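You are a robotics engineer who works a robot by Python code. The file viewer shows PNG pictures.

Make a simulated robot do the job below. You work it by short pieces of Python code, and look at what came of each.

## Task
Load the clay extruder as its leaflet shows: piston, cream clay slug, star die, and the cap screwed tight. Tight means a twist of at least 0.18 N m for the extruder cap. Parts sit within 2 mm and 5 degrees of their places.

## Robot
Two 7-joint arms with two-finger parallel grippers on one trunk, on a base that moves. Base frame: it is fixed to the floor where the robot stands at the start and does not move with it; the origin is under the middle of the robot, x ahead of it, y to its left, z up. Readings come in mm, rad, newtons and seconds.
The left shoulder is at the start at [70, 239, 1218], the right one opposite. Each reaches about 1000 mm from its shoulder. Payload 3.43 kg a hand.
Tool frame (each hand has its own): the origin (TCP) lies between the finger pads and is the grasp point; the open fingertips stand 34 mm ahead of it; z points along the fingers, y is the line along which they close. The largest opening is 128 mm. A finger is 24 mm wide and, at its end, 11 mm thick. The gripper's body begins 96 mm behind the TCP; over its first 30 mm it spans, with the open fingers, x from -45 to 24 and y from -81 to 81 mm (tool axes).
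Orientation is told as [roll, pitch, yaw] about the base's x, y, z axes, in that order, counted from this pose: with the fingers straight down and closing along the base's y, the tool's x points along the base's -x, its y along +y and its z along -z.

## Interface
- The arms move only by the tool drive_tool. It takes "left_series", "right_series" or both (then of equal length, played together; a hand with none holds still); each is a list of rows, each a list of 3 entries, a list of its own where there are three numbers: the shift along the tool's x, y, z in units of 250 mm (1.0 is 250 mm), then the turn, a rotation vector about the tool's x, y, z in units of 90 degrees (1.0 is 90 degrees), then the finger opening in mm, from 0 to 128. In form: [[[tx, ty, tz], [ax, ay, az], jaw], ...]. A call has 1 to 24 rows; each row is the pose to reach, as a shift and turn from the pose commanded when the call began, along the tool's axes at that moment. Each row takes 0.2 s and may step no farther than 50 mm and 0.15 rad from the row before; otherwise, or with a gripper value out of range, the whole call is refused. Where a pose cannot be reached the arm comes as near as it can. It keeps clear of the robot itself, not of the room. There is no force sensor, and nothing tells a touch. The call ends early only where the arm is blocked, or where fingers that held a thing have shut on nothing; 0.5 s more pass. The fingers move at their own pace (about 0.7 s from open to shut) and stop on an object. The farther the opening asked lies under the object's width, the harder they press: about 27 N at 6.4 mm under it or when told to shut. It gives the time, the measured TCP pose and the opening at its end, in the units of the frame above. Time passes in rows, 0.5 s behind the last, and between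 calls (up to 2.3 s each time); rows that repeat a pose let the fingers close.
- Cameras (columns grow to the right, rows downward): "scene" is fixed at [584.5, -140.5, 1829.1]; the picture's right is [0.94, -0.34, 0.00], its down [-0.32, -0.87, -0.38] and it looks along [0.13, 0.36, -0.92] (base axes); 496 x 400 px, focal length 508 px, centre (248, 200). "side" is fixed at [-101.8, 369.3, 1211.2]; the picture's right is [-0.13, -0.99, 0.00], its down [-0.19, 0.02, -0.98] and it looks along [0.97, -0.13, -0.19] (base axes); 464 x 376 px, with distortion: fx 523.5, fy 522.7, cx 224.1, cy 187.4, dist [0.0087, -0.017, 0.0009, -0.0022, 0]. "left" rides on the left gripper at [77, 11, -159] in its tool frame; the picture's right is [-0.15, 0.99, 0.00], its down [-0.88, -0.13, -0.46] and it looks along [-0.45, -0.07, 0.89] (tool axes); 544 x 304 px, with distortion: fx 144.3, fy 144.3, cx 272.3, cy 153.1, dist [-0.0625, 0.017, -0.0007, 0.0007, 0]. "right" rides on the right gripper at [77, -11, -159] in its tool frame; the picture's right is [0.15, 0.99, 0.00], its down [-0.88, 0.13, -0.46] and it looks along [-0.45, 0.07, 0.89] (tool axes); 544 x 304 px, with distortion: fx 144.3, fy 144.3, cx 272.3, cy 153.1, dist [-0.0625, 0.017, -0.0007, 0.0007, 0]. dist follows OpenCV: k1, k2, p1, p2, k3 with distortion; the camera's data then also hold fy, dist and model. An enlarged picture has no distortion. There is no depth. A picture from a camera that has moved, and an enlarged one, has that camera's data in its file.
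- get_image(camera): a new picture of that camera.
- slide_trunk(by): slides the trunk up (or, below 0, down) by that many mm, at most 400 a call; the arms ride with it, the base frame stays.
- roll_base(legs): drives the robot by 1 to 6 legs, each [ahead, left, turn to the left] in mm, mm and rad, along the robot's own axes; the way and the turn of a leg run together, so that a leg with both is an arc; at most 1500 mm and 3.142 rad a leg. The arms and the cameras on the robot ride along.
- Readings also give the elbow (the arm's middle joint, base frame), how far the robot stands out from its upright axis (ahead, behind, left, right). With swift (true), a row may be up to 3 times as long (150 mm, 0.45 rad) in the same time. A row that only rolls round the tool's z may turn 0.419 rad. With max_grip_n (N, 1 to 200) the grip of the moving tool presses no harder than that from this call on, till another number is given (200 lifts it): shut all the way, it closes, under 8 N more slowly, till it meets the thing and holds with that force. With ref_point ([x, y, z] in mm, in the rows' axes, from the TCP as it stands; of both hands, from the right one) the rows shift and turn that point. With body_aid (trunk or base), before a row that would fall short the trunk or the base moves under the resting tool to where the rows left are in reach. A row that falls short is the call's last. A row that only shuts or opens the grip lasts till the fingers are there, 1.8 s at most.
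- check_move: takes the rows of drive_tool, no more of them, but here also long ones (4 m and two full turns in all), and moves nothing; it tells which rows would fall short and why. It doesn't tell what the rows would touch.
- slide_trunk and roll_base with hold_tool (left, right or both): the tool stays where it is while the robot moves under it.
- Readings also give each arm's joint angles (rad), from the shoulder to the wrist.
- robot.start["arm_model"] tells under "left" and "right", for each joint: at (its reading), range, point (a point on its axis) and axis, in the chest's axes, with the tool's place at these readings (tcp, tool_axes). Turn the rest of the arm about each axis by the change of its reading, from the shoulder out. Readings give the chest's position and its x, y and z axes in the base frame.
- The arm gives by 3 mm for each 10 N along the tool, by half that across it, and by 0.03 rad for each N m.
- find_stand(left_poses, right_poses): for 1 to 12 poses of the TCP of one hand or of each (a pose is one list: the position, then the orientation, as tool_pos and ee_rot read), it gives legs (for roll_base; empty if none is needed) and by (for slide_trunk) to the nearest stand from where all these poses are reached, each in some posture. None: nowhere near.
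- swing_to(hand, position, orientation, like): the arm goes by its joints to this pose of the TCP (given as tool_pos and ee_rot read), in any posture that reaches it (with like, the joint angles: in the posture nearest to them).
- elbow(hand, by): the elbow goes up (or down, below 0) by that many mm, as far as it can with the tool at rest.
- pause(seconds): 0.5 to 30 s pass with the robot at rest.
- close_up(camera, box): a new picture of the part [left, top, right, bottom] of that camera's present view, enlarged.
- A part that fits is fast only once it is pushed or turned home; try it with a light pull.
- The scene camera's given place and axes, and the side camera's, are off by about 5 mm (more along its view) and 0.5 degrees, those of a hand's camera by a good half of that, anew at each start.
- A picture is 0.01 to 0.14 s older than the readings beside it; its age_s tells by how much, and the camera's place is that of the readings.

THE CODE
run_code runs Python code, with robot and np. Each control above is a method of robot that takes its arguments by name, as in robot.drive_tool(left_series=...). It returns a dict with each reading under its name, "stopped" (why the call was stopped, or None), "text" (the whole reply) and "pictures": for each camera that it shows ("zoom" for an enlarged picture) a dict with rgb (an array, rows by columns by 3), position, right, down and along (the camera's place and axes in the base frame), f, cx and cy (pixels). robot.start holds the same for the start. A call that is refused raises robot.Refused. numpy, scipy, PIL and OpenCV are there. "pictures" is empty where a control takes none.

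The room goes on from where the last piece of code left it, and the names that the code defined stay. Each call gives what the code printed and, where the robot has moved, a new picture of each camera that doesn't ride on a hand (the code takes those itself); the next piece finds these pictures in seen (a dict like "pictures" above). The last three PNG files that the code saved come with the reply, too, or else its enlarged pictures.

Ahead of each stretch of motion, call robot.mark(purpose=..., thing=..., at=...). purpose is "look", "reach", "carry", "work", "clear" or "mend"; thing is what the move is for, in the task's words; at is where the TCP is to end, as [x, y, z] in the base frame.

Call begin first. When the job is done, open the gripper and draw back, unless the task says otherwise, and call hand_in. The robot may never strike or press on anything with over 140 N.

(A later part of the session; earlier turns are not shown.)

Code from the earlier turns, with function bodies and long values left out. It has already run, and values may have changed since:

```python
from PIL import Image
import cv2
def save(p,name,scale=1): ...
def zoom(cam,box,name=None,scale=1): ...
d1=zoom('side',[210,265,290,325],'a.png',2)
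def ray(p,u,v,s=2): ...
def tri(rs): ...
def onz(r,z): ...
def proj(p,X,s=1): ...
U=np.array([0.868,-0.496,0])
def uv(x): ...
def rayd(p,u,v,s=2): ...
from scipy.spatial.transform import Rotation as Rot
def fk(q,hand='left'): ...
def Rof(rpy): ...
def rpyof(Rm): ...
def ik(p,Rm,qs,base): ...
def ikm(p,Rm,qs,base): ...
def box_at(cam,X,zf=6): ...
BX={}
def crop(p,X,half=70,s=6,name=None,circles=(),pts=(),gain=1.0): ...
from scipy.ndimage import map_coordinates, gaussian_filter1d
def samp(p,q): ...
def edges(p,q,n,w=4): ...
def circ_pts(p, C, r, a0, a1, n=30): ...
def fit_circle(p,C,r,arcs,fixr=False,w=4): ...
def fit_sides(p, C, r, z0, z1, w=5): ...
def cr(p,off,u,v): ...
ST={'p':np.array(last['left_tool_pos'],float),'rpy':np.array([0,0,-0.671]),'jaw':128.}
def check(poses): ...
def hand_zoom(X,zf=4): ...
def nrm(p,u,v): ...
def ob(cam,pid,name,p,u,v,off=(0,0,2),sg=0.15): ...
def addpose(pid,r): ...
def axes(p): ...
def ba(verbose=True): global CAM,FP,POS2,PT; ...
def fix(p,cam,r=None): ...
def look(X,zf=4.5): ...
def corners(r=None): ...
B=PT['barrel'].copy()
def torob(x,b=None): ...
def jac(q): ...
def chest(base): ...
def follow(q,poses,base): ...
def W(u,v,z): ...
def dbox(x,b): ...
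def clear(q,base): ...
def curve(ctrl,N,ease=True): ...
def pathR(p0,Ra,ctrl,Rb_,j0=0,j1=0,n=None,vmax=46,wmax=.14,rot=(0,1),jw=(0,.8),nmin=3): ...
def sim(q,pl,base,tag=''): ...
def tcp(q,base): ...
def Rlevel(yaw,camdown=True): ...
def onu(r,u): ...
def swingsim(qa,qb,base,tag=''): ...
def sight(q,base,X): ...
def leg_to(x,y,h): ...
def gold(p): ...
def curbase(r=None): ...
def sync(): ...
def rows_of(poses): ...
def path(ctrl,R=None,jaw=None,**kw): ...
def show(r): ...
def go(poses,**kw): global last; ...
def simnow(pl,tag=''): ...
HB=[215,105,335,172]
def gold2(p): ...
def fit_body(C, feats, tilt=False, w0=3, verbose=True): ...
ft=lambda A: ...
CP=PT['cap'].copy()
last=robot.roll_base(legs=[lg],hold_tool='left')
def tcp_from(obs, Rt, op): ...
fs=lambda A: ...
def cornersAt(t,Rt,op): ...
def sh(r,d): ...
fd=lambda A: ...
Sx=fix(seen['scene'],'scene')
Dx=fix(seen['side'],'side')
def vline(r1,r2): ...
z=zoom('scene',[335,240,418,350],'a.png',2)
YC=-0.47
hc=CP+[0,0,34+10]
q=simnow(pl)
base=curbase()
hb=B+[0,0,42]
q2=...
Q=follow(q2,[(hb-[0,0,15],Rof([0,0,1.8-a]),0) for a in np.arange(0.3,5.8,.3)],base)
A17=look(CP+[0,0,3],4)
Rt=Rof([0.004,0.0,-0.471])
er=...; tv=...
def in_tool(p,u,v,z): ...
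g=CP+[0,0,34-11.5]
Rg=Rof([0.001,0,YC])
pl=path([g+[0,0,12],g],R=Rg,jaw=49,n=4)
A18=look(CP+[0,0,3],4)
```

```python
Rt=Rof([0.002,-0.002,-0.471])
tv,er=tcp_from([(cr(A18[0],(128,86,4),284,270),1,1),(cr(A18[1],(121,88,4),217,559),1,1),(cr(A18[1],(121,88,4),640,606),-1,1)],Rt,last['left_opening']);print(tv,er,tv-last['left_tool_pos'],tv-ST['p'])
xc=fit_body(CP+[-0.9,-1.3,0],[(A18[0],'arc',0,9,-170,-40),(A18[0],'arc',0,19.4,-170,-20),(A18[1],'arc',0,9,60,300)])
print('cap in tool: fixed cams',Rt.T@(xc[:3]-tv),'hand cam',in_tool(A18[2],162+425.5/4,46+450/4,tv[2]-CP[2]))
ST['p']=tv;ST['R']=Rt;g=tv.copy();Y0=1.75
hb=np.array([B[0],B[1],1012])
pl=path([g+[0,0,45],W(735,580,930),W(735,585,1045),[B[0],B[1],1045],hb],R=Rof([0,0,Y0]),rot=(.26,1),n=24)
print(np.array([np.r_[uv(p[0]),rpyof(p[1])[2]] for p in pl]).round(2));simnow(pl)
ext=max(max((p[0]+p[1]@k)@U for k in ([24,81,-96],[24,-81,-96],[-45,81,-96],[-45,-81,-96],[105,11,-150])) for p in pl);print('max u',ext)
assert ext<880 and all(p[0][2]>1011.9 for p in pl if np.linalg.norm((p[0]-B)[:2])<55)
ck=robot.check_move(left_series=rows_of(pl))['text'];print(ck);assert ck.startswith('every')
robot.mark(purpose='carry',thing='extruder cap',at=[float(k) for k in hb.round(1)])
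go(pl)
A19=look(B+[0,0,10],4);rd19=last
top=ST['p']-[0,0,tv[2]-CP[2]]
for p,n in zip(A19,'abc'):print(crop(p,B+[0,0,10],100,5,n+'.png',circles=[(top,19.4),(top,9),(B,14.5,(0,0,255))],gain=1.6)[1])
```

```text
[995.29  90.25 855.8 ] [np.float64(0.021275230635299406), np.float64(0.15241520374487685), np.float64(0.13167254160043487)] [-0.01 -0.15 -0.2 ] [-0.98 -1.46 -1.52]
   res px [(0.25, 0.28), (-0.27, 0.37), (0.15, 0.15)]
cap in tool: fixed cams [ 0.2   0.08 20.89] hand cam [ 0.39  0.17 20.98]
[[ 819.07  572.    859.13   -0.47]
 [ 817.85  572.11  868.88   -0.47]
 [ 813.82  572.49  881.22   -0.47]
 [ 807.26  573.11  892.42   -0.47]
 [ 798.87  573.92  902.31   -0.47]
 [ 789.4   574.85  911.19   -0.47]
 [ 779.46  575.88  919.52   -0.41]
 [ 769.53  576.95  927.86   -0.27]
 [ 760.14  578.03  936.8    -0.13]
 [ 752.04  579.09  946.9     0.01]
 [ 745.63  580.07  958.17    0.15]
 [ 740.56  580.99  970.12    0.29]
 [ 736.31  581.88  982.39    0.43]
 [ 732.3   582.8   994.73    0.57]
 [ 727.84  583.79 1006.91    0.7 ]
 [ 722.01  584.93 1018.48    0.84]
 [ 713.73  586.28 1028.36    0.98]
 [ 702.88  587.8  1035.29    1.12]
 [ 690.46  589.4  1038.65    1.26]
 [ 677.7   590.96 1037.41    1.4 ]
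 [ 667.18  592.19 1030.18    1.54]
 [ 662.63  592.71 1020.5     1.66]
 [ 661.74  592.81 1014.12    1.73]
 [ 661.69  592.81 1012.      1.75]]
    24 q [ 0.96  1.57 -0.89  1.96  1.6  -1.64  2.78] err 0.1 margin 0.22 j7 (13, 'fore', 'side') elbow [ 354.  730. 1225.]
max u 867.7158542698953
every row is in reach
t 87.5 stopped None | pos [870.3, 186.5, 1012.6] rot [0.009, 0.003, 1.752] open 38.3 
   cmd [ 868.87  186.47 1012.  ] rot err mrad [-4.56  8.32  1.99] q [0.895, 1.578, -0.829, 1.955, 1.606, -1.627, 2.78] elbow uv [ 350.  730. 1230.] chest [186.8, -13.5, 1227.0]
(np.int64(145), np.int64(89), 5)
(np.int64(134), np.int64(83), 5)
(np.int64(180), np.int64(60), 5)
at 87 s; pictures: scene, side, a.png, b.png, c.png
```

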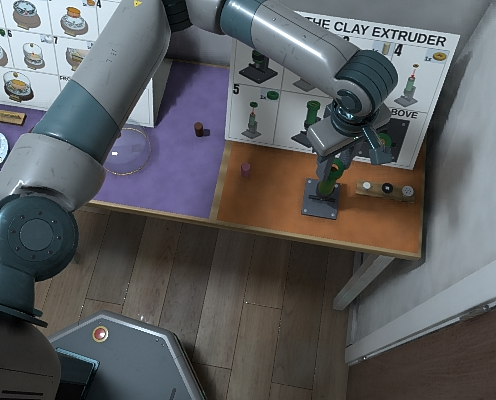

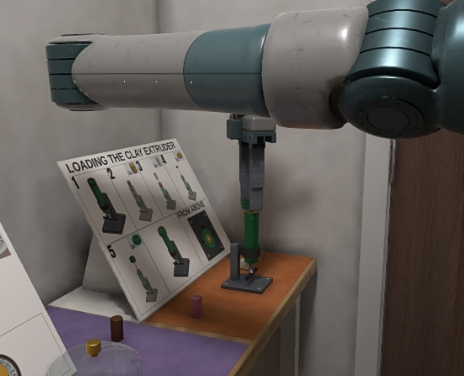

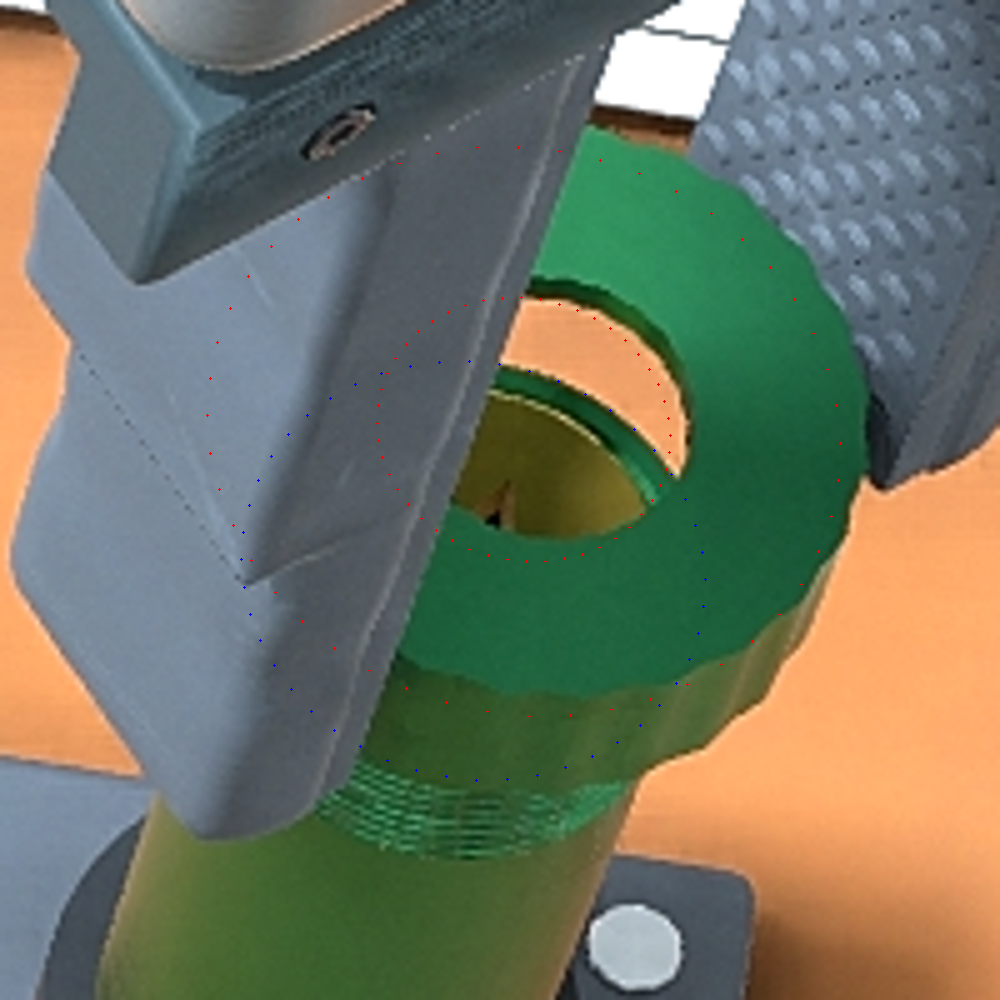

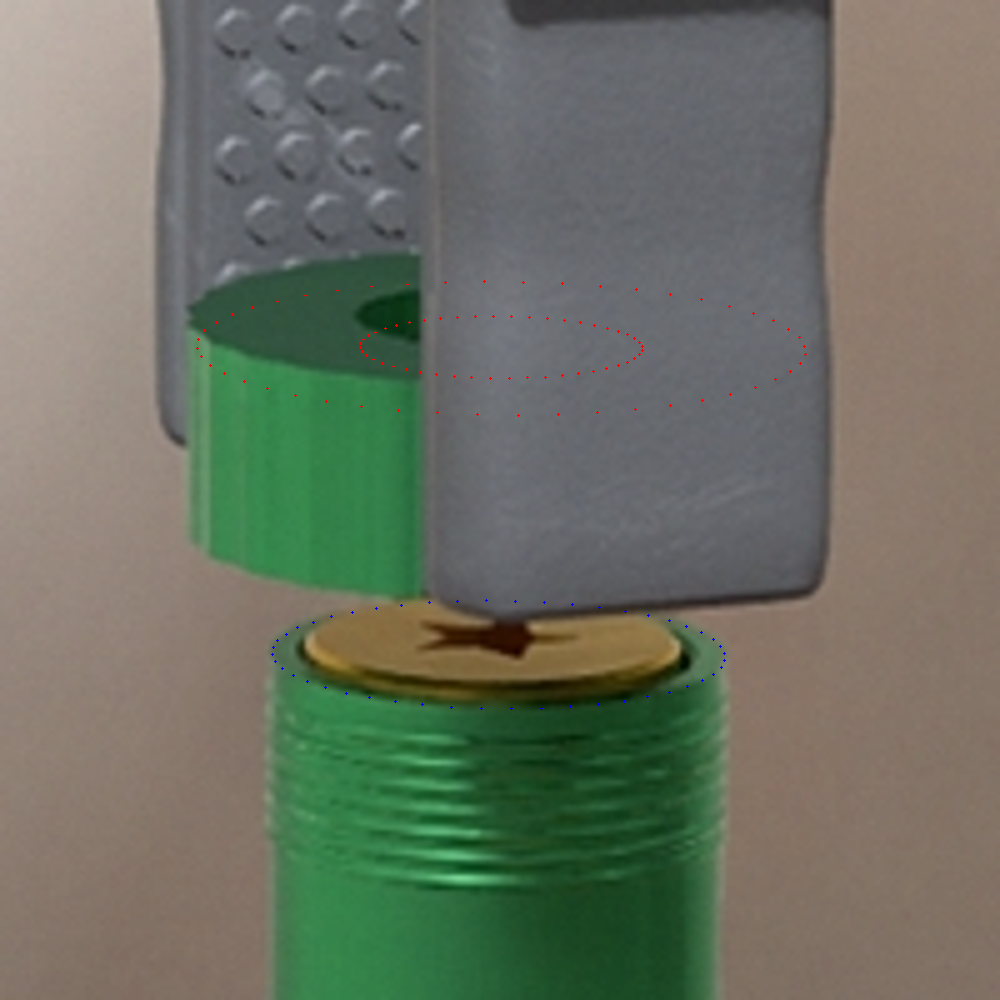

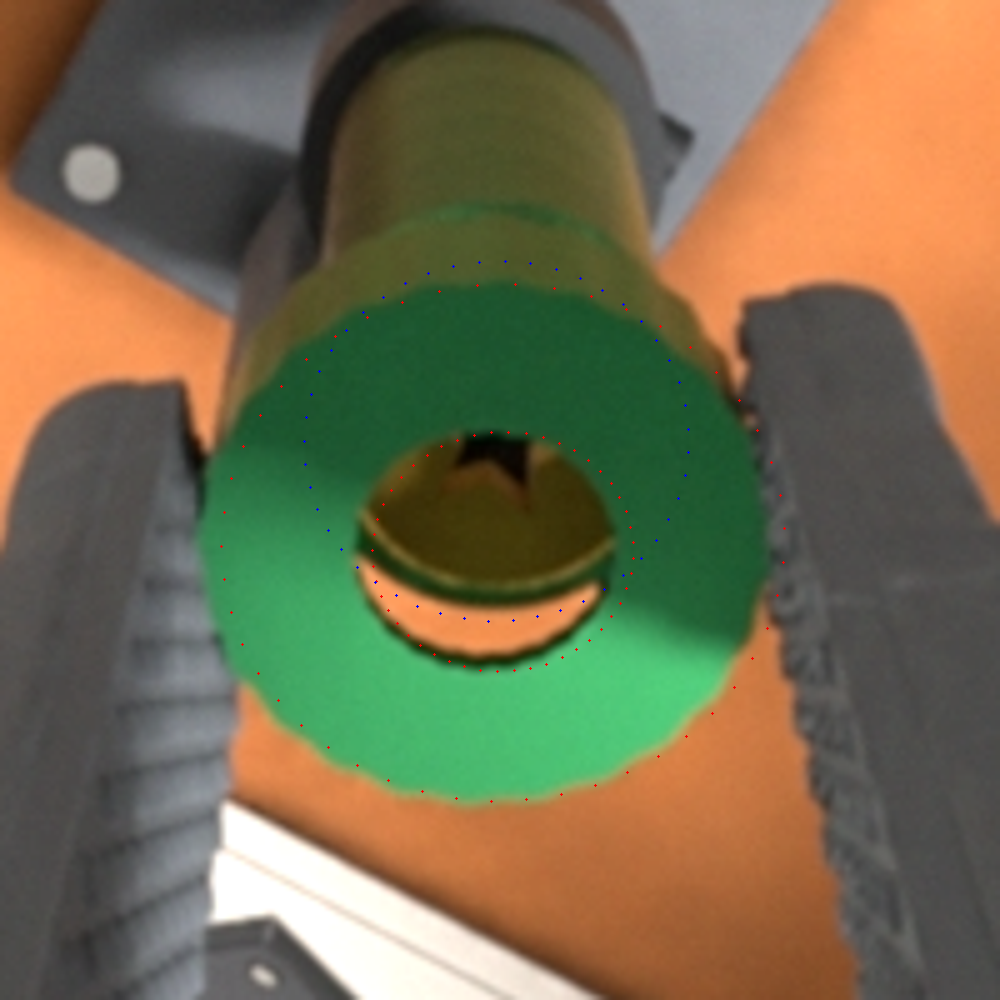

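```python
fc=lambda A:[(A[0],'arc',0,9,95,175),(A[0],'arc',0,9,-20,40),(A[0],'arc',0,19.35,-10,170),(A[1],'arc',0,19.35,200,255),(A[1],'side',19.45,-2,-12,-1),(A[1],'arc',0,9,225,320)]
x=fit_body(top+[1.6,0.2,1.8],fc(A19));print(x[:3]-B)
xt=fit_body(x[:3],fc(A19)+[(A19[1],'arc',0,19.35,290,340)],tilt=True);print(xt[:3]-B,xt[3:])
CZ=20.95
assert np.abs(x[:2]-B[:2]).max()<3.5
ST['p']=x[:3]+[0,0,CZ];ST['R']=Rof([0.005,0.002,1.751]);Rs=Rof([0,0,Y0])
pz=lambda h:np.array([B[0],B[1],B[2]+h+CZ])
robot.mark(purpose='carry',thing='extruder cap',at=[float(k) for k in pz(6).round(1)])
go([(pz(h),Rs,0) for h in (20,17.5,16)])
A20=look(B+[0,0,10],4);rd20=last
x=fit_body(B+[0,0,16],fc(A20));print(x[:3]-B)
for p,n in zip(A20[:2],'ab'):print(crop(p,B+[0,0,10],100,5,n+'.png',circles=[(x[:3],19.4),(x[:3],9),(B,14.5,(0,0,255))],gain=1.6)[1])
```

```text
res px [(0.27, 0.13), (0.31, 0.17), (-0.23, 0.43), (-0.28, 0.13), (0.05, 0.35), (0.16, 0.19)]
[ 1.52  0.15 21.83]
   res px [(0.23, 0.15), (0.3, 0.17), (-0.25, 0.43), (-0.1, 0.17), (-0.07, 0.31), (0.21, 0.11), (-0.04, 0.23)]
[ 1.49  0.13 21.89] [-0.49 -0.58]
t 88.4 stopped None | pos [867.4, 187.4, 1005.0] rot [-0.002, -0.001, 1.752] open 38.3 
   cmd [ 868.87  186.47 1007.8 ] rot err mrad [ 1.34 -1.79  2.  ] q [0.885, 1.583, -0.84, 1.97, 1.592, -1.606, 2.791] elbow uv [ 349.  732. 1229.] chest [186.8, -13.5, 1227.0]
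   res px [(0.26, 0.22), (0.28, 0.2), (-0.23, 0.4), (-0.36, 0.22), (-0.09, 0.32), (0.01, 0.25)]
[-0.31 -0.22 15.31]
(np.int64(145), np.int64(89), 5)
(np.int64(134), np.int64(83), 5)
at 88 s; pictures: scene, side, a.png, b.png
```

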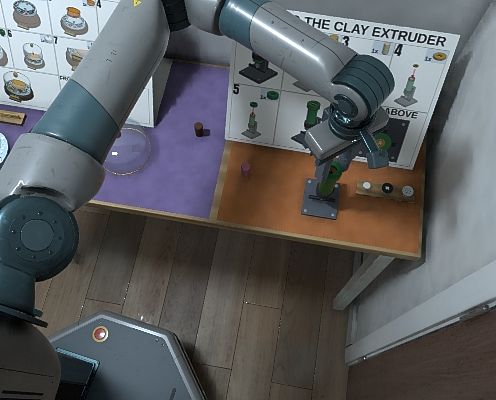

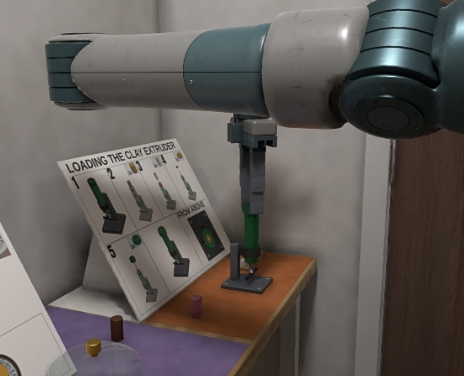

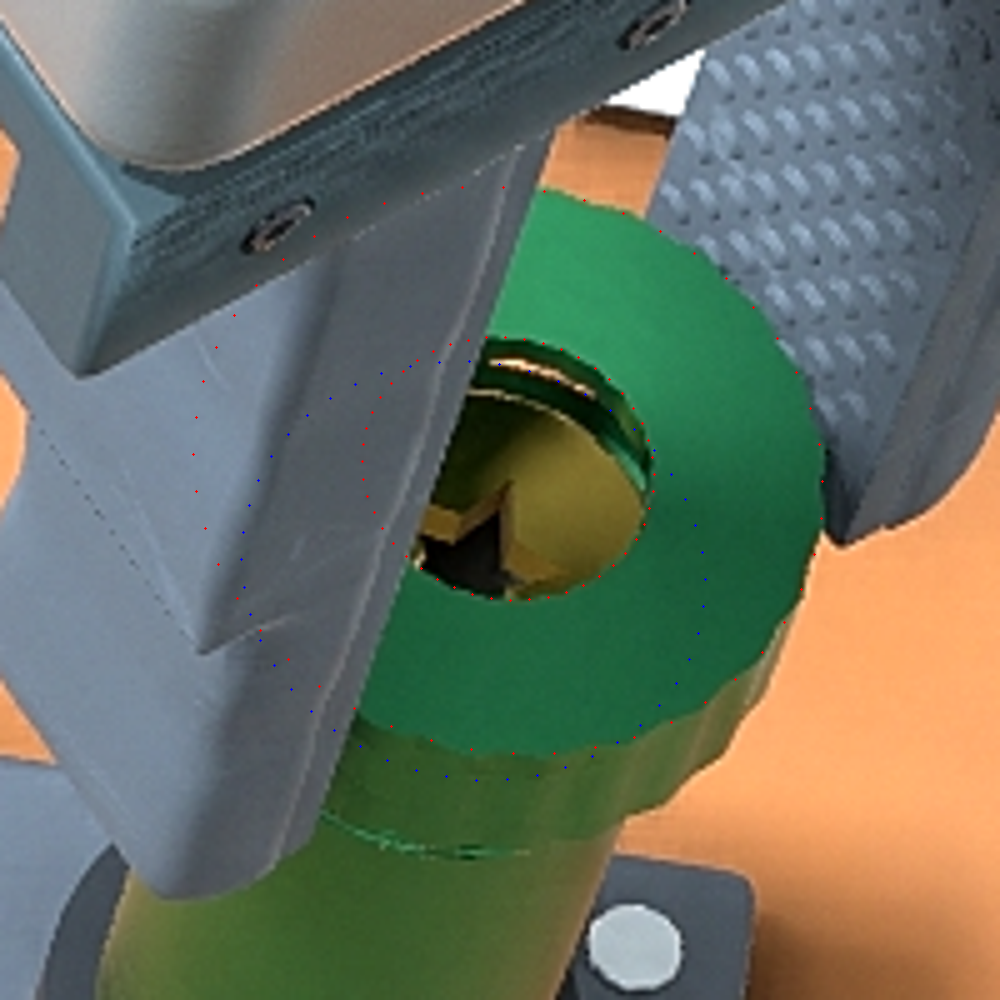

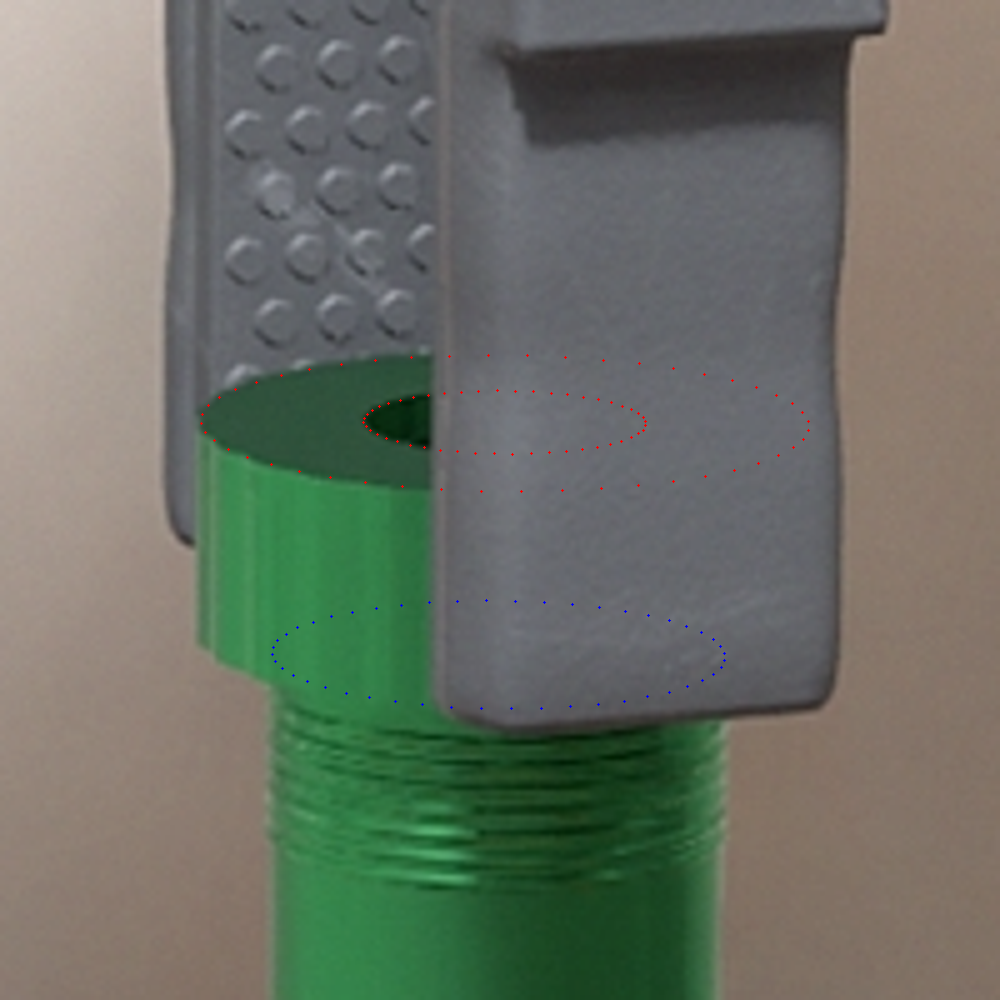

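```python
ST['p']=x[:3]+[0,0,CZ]
go([(pz(h),Rs,0) for h in (13.5,11,8.5,7)])
A21=look(B+[0,0,10],4);rd21=last
def cap_h(A,feats=None,hs=np.arange(3,15,1.0)):
    best=None
    for h in hs:
        s=0
        for (a0,a1,r) in ((200,255,19.35),(225,320,9),(290,340,19.35)):
            q,n=circ_pts(A[1],B+[0,0,h],r,a0,a1,12);s+=edges(A[1],q,n,1.6)[1].mean()
        if best is None or s>best[0]:best=(s,h)
    return best[1]
h0=cap_h(A21);x=fit_body(B+[0,0,h0],fc(A21));print(h0,x[:3]-B)
for p,n in zip(A21,'abc'):print(crop(p,B+[0,0,6],100,5,n+'.png',circles=[(x[:3],19.4),(x[:3],9),(B,14.5,(0,0,255))] if n!='c' else [],gain=1.6)[1])
```

```text
t 89.4 stopped None | pos [868.1, 186.1, 1000.4] rot [-0.002, 0.001, 1.752] open 38.3 
   cmd [868.87 186.47 998.8 ] rot err mrad [-0.63 -2.15  2.  ] q [0.874, 1.581, -0.846, 1.965, 1.587, -1.592, 2.787] elbow uv [ 349.  732. 1230.] chest [185.7, -13.5, 1224.8]
   res px [(0.19, 0.25), (0.31, 0.21), (-0.25, 0.41), (-0.09, 0.17), (-0.2, 0.31), (0.08, 0.13)]
10.0 [ 0.14  0.02 10.01]
(np.int64(143), np.int64(95), 5)
(np.int64(134), np.int64(96), 5)
(np.int64(178), np.int64(57), 5)
at 89 s; pictures: scene, side, a.png, b.png, c.png
```

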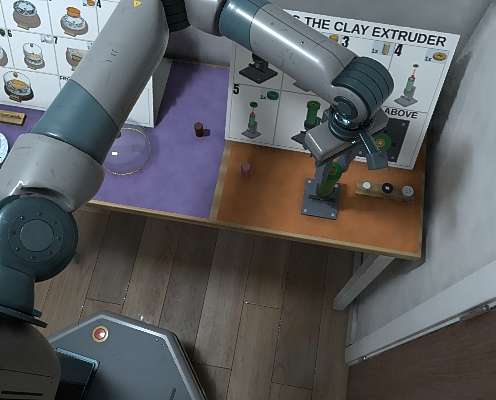

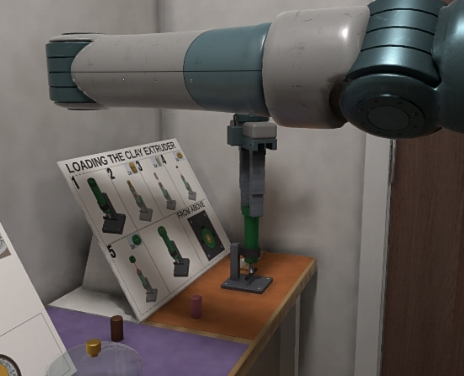

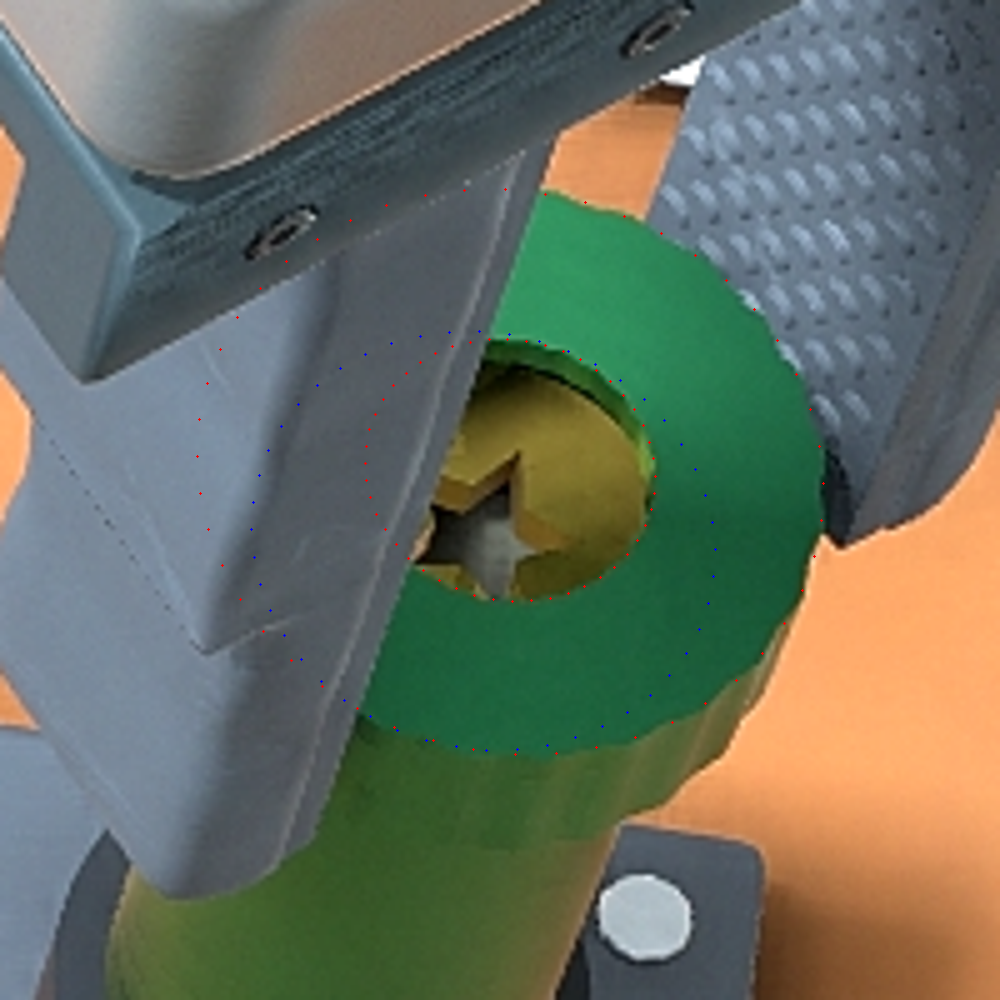

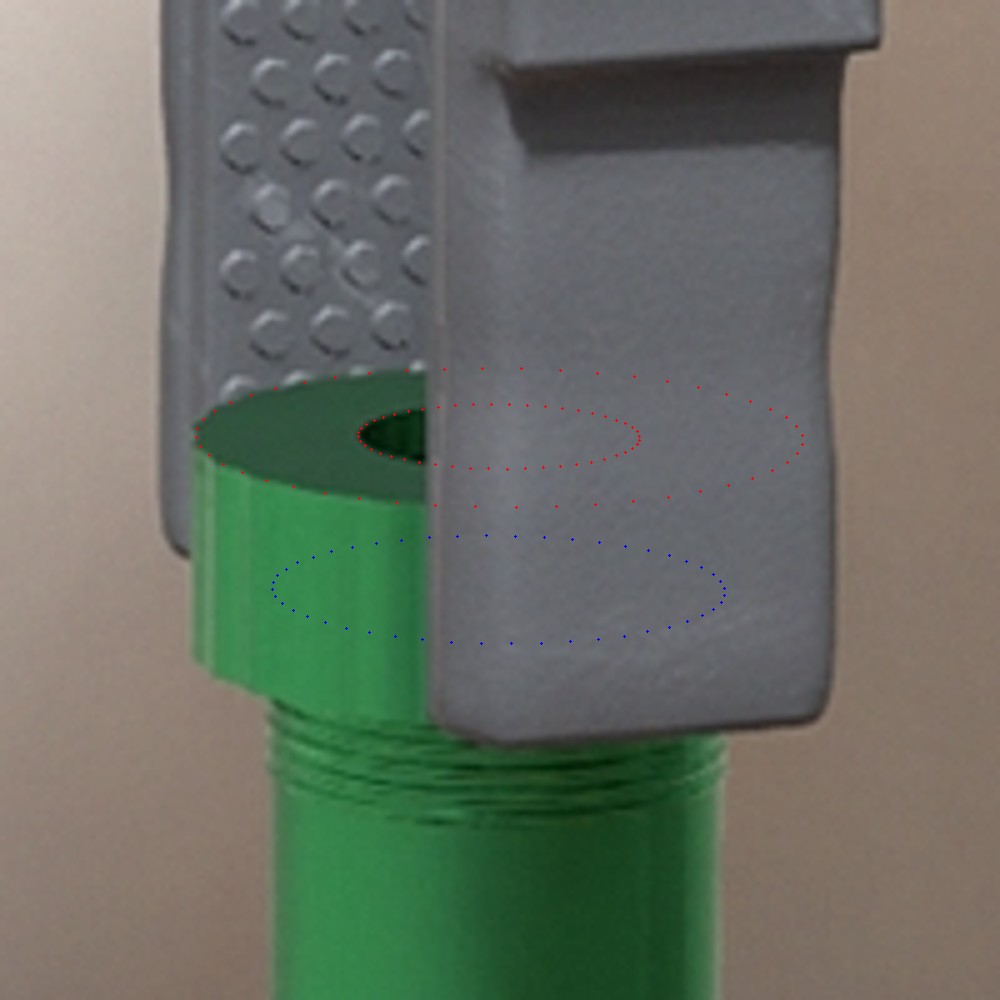

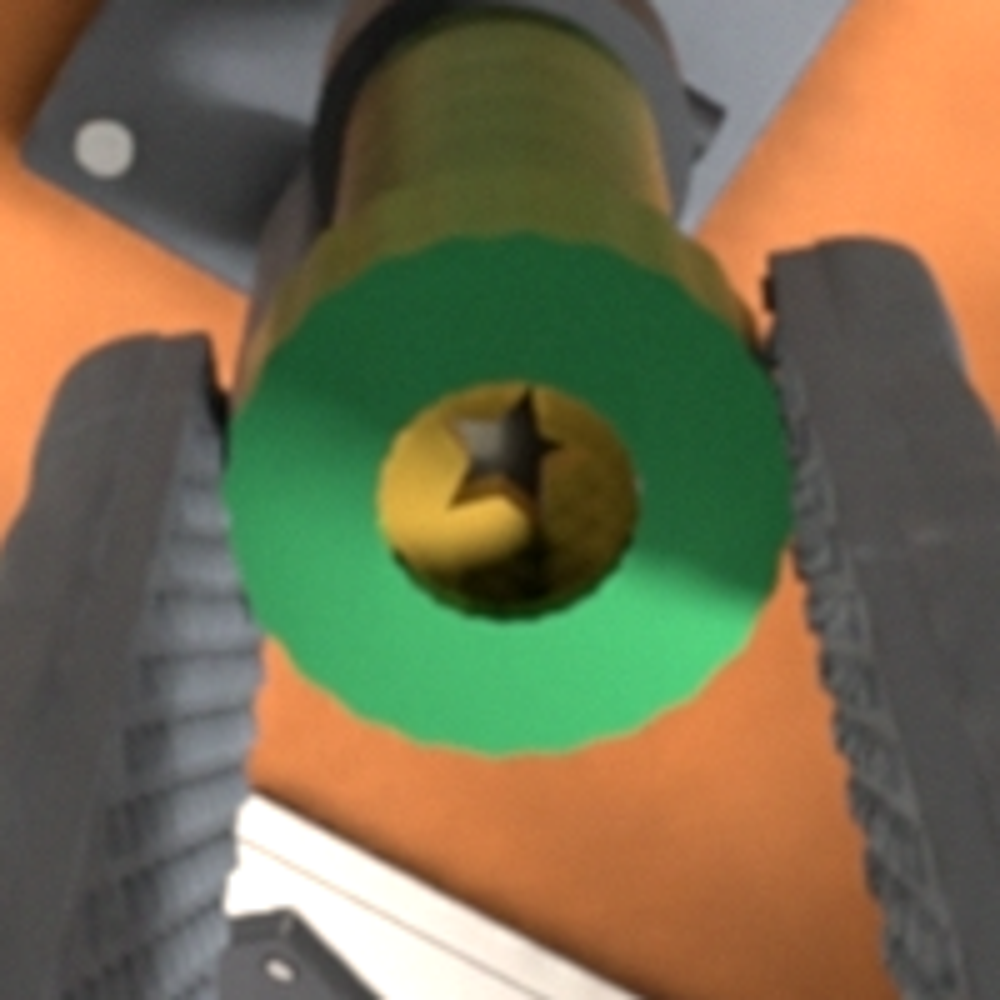

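```python
YAW=[Y0];TURN=[0.]
def screw(ang,dz=0,step=0.3,jaw=None,**kw):
    global last
    N=int(np.ceil(abs(ang)/step))+1;w=np.ones(N);w[0]=w[-1]=.5;f=np.cumsum(w)/w.sum();j=ST['jaw'] if jaw is None else jaw
    r=robot.drive_tool(left_series=[[[0,0,float(dz*k/250)],[0,0,float(ang*k/(np.pi/2))],float(j)] for k in f],**kw);last=r
    ST['p']=ST['p']+ST['R'][:,2]*dz;ST['R']=ST['R']@Rot.from_rotvec([0,0,ang]).as_matrix();ST['jaw']=j;YAW[0]-=ang;show(r)
    if r['stopped']:print(r['text'])
    return r
def stand_check():
    p=fix(zoom('side',[210,265,290,325]),'side');a=cv2.cvtColor(p['rgb'],cv2.COLOR_RGB2GRAY);b=cv2.cvtColor(d1['rgb'],cv2.COLOR_RGB2GRAY);out=[]
    for u,v in ((92,122),(336,91)):
        m=cv2.matchTemplate(a[v-25:v+25,u-35:u+35],b[v-8:v+8,u-14:u+14],cv2.TM_CCOEFF_NORMED);k=np.unravel_index(m.argmax(),m.shape);out.append((int(k[1]-21),int(k[0]-17),round(float(m.max()),2)))
    return out
robot.mark(purpose='work',thing='extruder cap',at=[float(k) for k in pz(4).round(1)])
screw(1.75);TURN[0]+=1.75
A22=look(B+[0,0,10],4)
fc2=lambda A:[(A[0],'arc',0,9,-170,-60),(A[1],'arc',0,19.35,130,230),(A[1],'arc',0,9,60,300)]
h0=cap_h(A22);x=fit_body(B+[0,0,h0],fc2(A22));print(h0,x[:3]-B,stand_check())
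for p,n in zip(A22,'abc'):print(crop(p,B+[0,0,6],100,5,n+'.png',circles=[(x[:3],19.4),(x[:3],9)] if n!='c' else [],gain=1.6)[1])
```

```text
t 91.2 stopped None | pos [868.6, 185.9, 1000.7] rot [-0.002, 0.001, 0.002] open 38.3 
   cmd [868.87 186.47 998.8 ] rot err mrad [-2.  1.  2.] q [0.836, 1.58, -0.806, 1.963, 1.585, -1.592, 1.038] elbow uv [ 348.  729. 1232.] chest [186.1, -13.6, 1224.6]
   res px [(0.02, 0.28), (-0.28, 0.15), (0.22, 0.1)]
10.0 [0.17 0.03 9.59] [(0, 0, 1.0), (0, 0, 1.0)]
(np.int64(143), np.int64(95), 5)
(np.int64(134), np.int64(96), 5)
(np.int64(176), np.int64(55), 5)
at 91 s; pictures: scene, side, a.png, b.png, c.png
```

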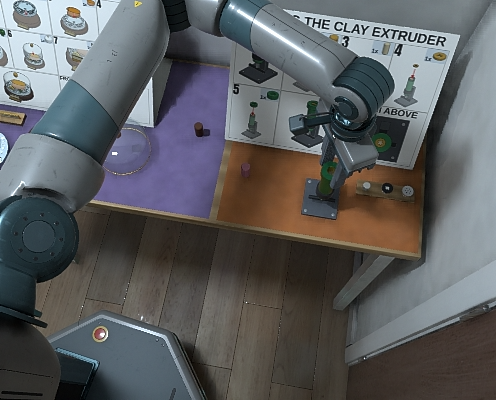

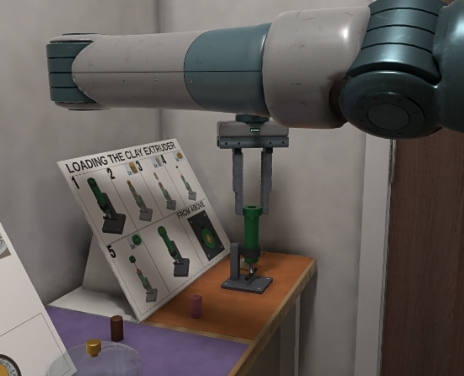

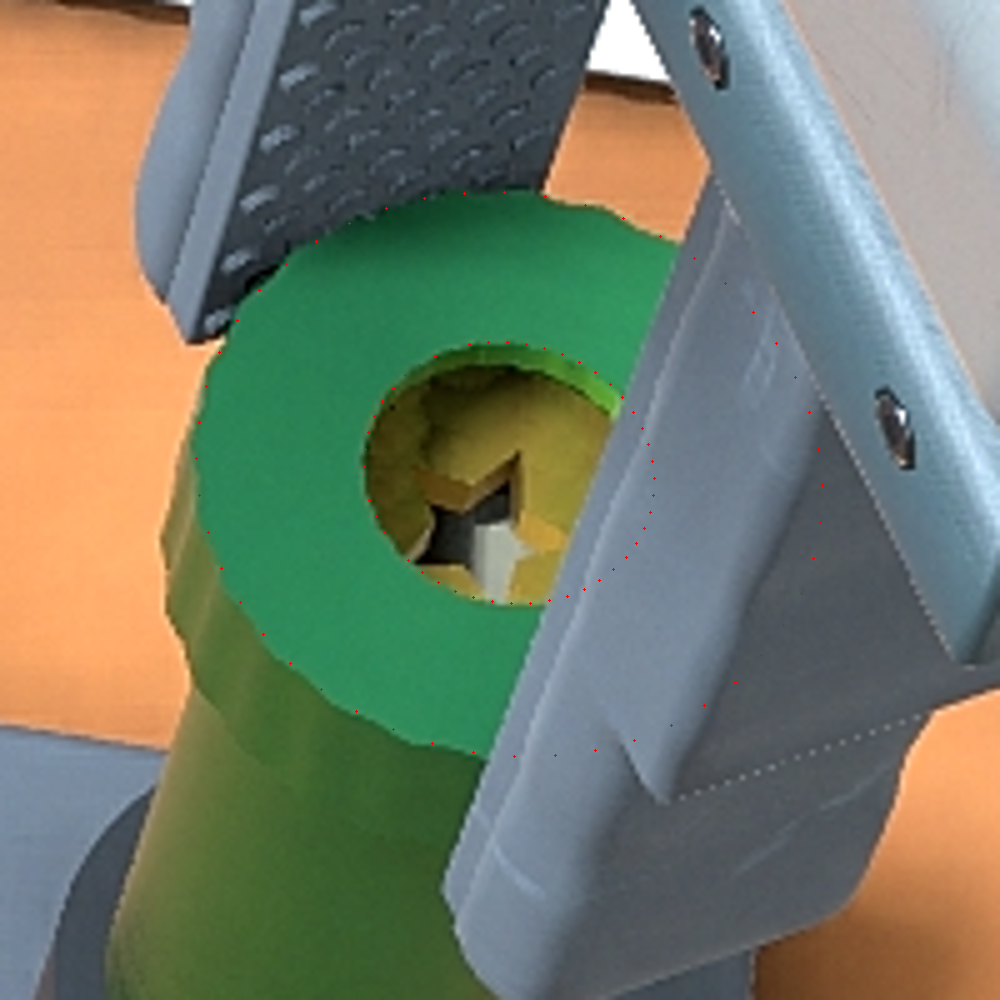

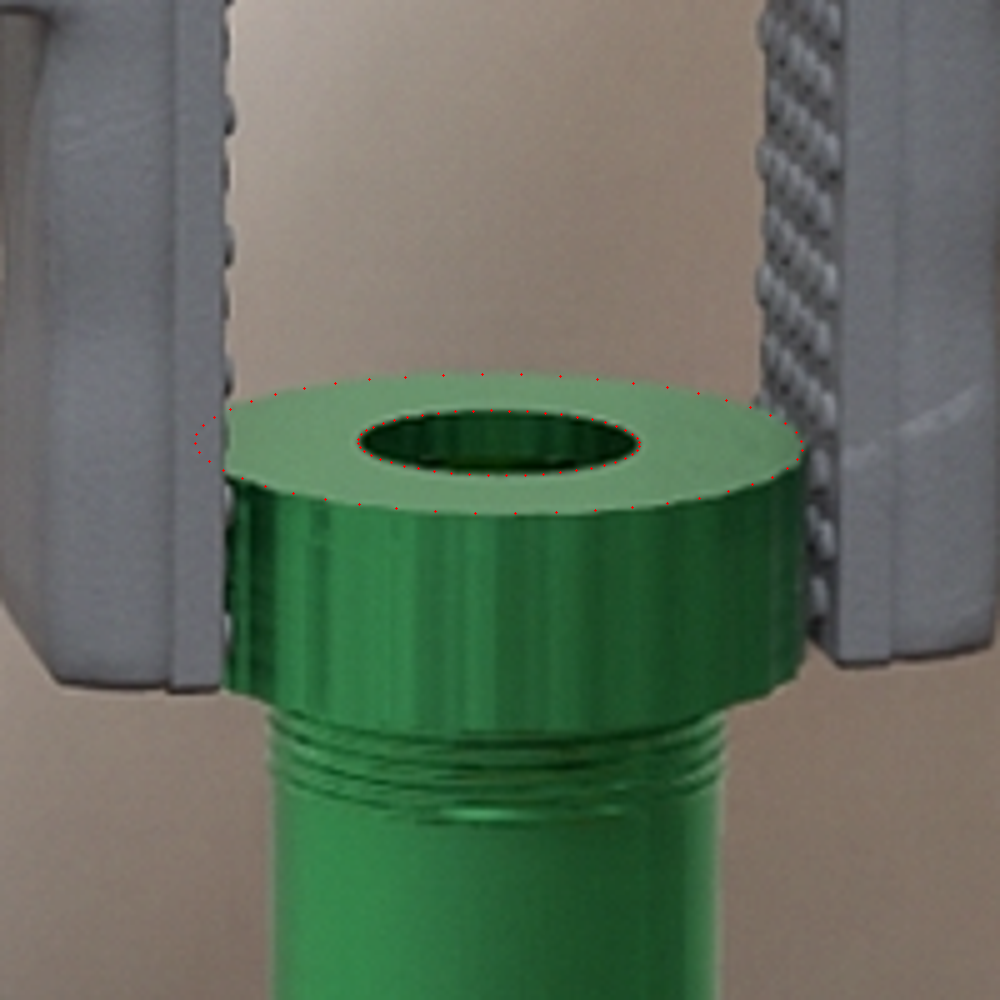

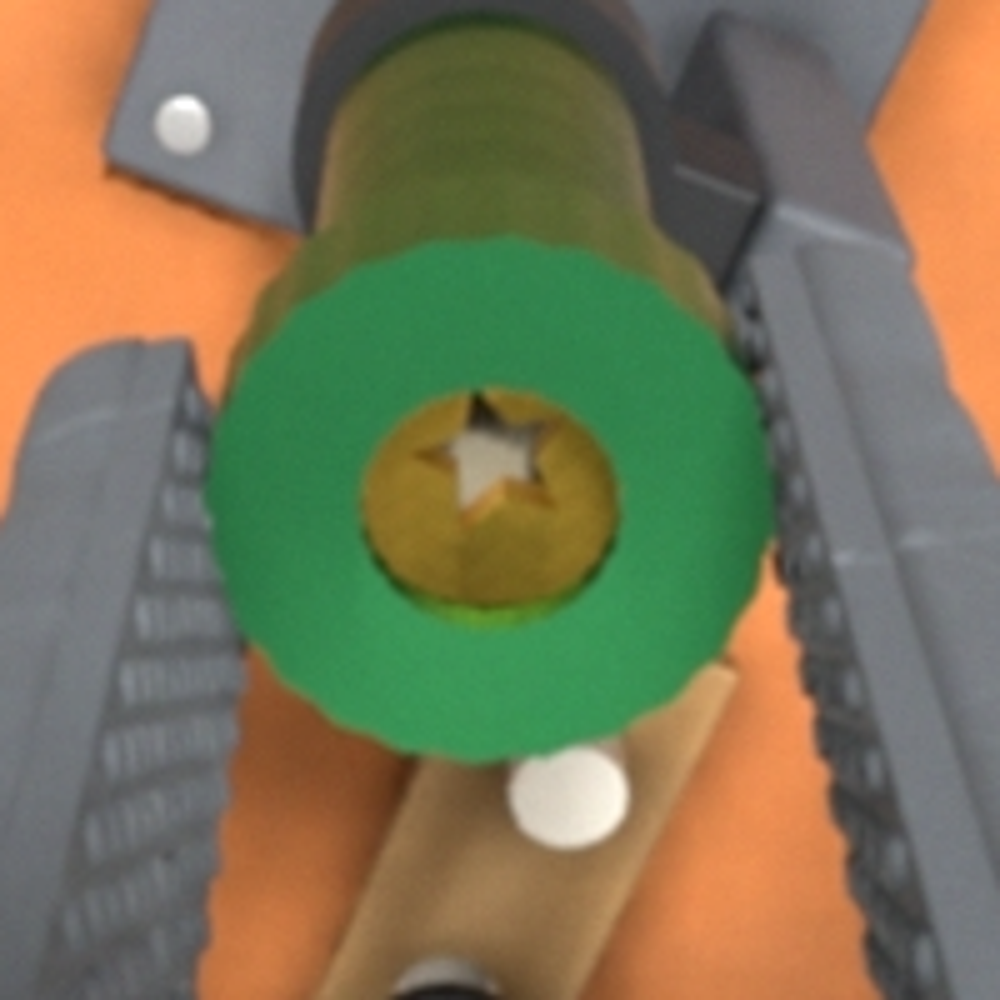

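```python
try:
    screw(3.8,dz=0.0,step=0.36)
except robot.Refused as ex: print('refused',ex)
TURN[0]+=3.8
def cap_z(guess,name=None):
    A=(fix(zoom('scene',BX['barrel','scene']),'scene'),fix(zoom('side',BX['barrel','side']),'side'));C=B+[0.15,0.03,0];hs=np.arange(guess-2.5,guess+2.5,0.02);sc=[]
    for h in hs:
        s=0
        for dh,r,a0,a1 in ((0,9,0,360),(0,19.35,100,260),(-14,19.35,100,260)):
            q,n=circ_pts(A[1],C+[0,0,h+dh],r,a0,a1,40);s+=np.linalg.norm(samp(A[1],q+.7*n)-samp(A[1],q-.7*n),axis=1).mean()
        sc.append(s)
    h=hs[np.argmax(gaussian_filter1d(np.array(sc),4))]
    if name:
        Image.fromarray(np.hstack([crop(p,B+[0,0,4],90,4,circles=[(C+[0,0,h],19.4),(C+[0,0,h],9)],gain=1.6)[0] for p in A])).save(name)
    return round(float(h),2),A
exp=10.01-TURN[0]/2/np.pi*1.5;h,A=cap_z(exp,'a.png');print('expected',exp,'measured',h,stand_check())
K=zoom('left',HB,'b.png',2)
```

```text
t 94.0 stopped None | pos [867.9, 186.4, 999.6] rot [0.002, 0.003, 2.488] open 38.4 
   cmd [868.87 186.47 998.8 ] rot err mrad [-3.41 -1.16  4.81] q [0.759, 1.581, -0.735, 1.967, 1.587, -1.587, -2.758] elbow uv [ 350.  729. 1230.] chest [186.0, -13.1, 1224.6]
expected 8.685035098759972 measured 8.67 [(0, 0, 1.0), (0, 0, 1.0)]
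at 94 s; pictures: scene, side, a.png, b.png
```

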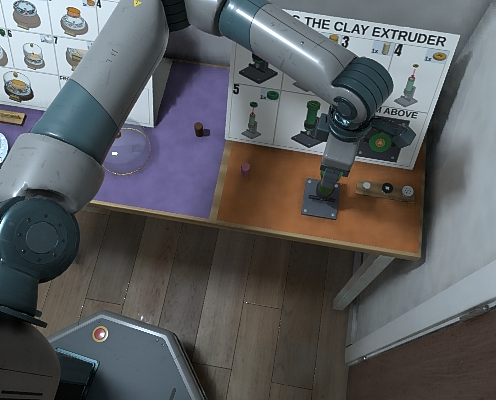

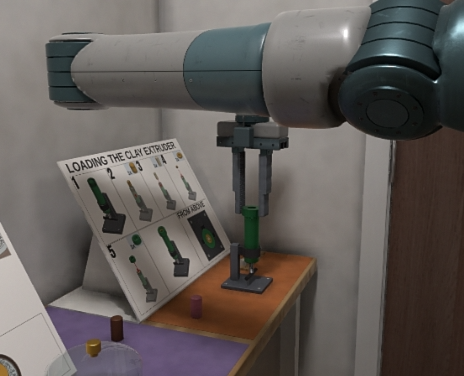

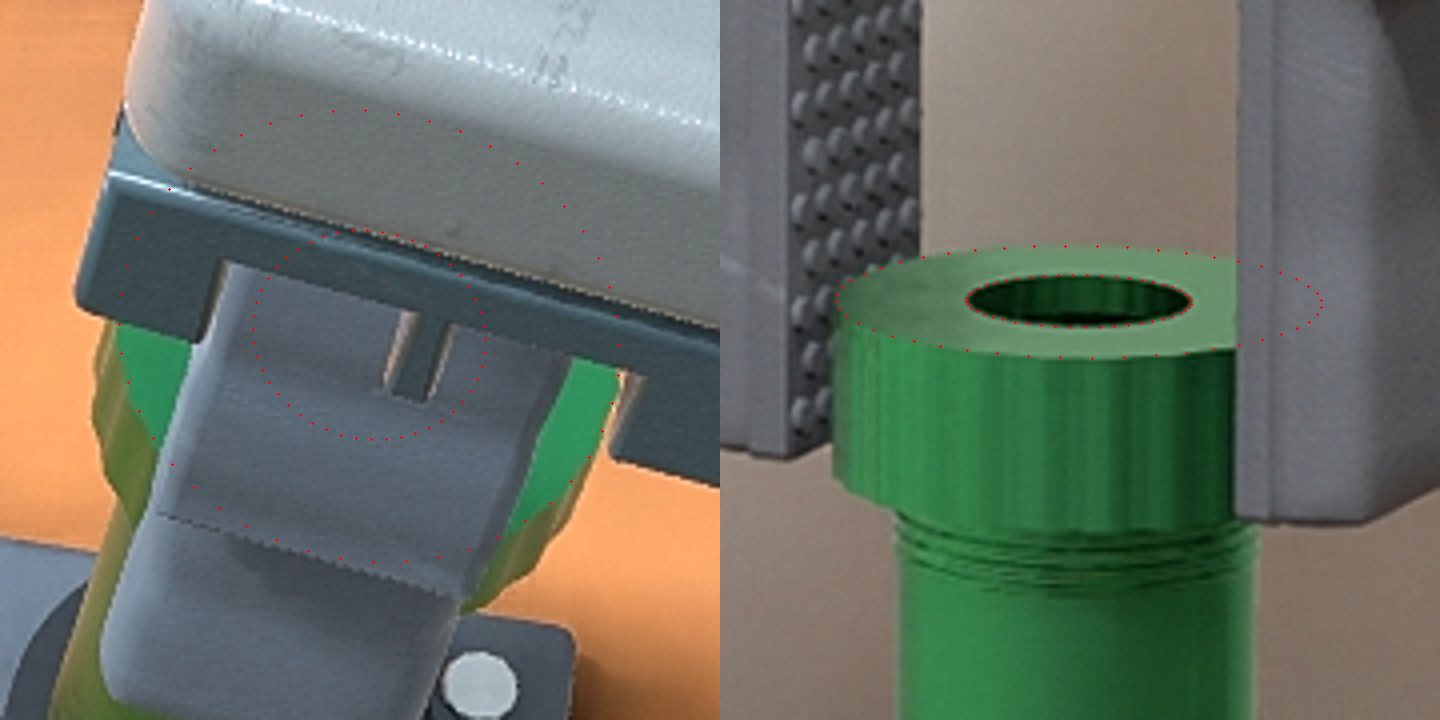

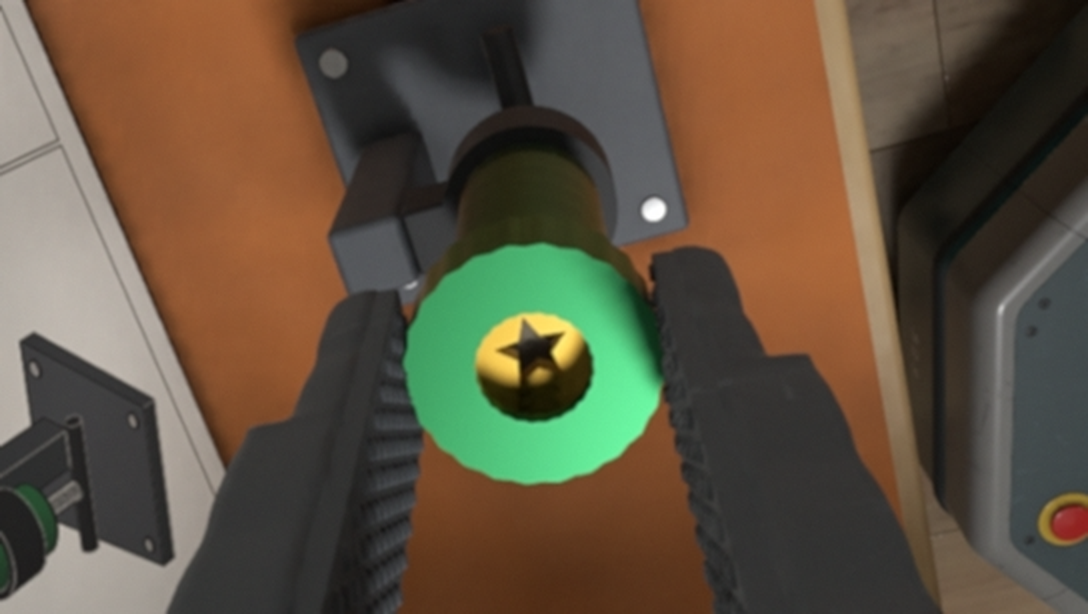

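```python
def rewind(ang,dz=0.0,**kw):
    global last
    N=int(np.ceil(abs(ang)/0.4))+1;w=np.ones(N);w[0]=w[-1]=.5;f=np.cumsum(w)/w.sum();a=-ang/(np.pi/2)
    rows=[[[0,0,0],[0,0,0],50.]]+[[[0,0,0],[0,0,float(a*k)],50.] for k in f]+[[[0,0,0],[0,0,float(a)],45.],[[0,0,0],[0,0,float(a)],0.]]
    r=robot.drive_tool(left_series=rows,**kw);last=r
    ST['R']=ST['R']@Rot.from_rotvec([0,0,-ang]).as_matrix();ST['jaw']=0;YAW[0]+=ang;show(r)
    assert r['stopped'] is None and 36<r['left_opening']<40
def sweep(ang,step=0.37):
    dz=ang/2/np.pi*1.5
    try: screw(ang,dz=dz,step=step)
    except robot.Refused as ex:
        print('refused',ex)
        global last
        N=int(np.ceil(abs(ang)/step))+1;w=np.ones(N);w[0]=.35;w[-1]=.65;f=np.cumsum(w)/w.sum()
        last=robot.drive_tool(left_series=[[[0,0,float(dz/250)],[0,0,float(ang*k/(np.pi/2))],0.] for k in f])
        ST['p']=ST['p']+ST['R'][:,2]*dz;ST['R']=ST['R']@Rot.from_rotvec([0,0,ang]).as_matrix();YAW[0]-=ang;show(last)
    TURN[0]+=ang
rewind(5.55);print('after regrip',cap_z(8.67)[0])
sweep(5.55)
exp=10.01-TURN[0]/2/np.pi*1.5;h,A=cap_z(exp,'a.png');print('expected',exp,'measured',h,stand_check())
K=zoom('left',HB,'b.png',2)
```

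```text
t 98.9 stopped None | pos [867.6, 186.6, 996.6] rot [-0.003, 0.005, 1.753] open 37.1 
   cmd [868.87 186.47 998.8 ] rot err mrad [-4.38 -3.85  3.01] q [0.665, 1.59, -0.651, 1.972, 1.585, -1.571, 2.791] elbow uv [ 351.  732. 1233.] chest [186.6, -12.9, 1226.0]
after regrip 8.65
t 102.8 stopped None | pos [867.6, 186.3, 995.5] rot [-0.001, -0.002, 2.481] open 37.1 
   cmd [868.87 186.47 997.48] rot err mrad [ 2.02  0.97 -2.19] q [0.595, 1.585, -0.583, 1.97, 1.583, -1.576, -2.763] elbow uv [ 348.  727. 1229.] chest [187.9, -13.4, 1226.1]
expected 7.360070197519942 measured 7.36 [(0, 0, 1.0), (0, 0, 1.0)]
at 103 s; pictures: scene, side, a.png, b.png
```

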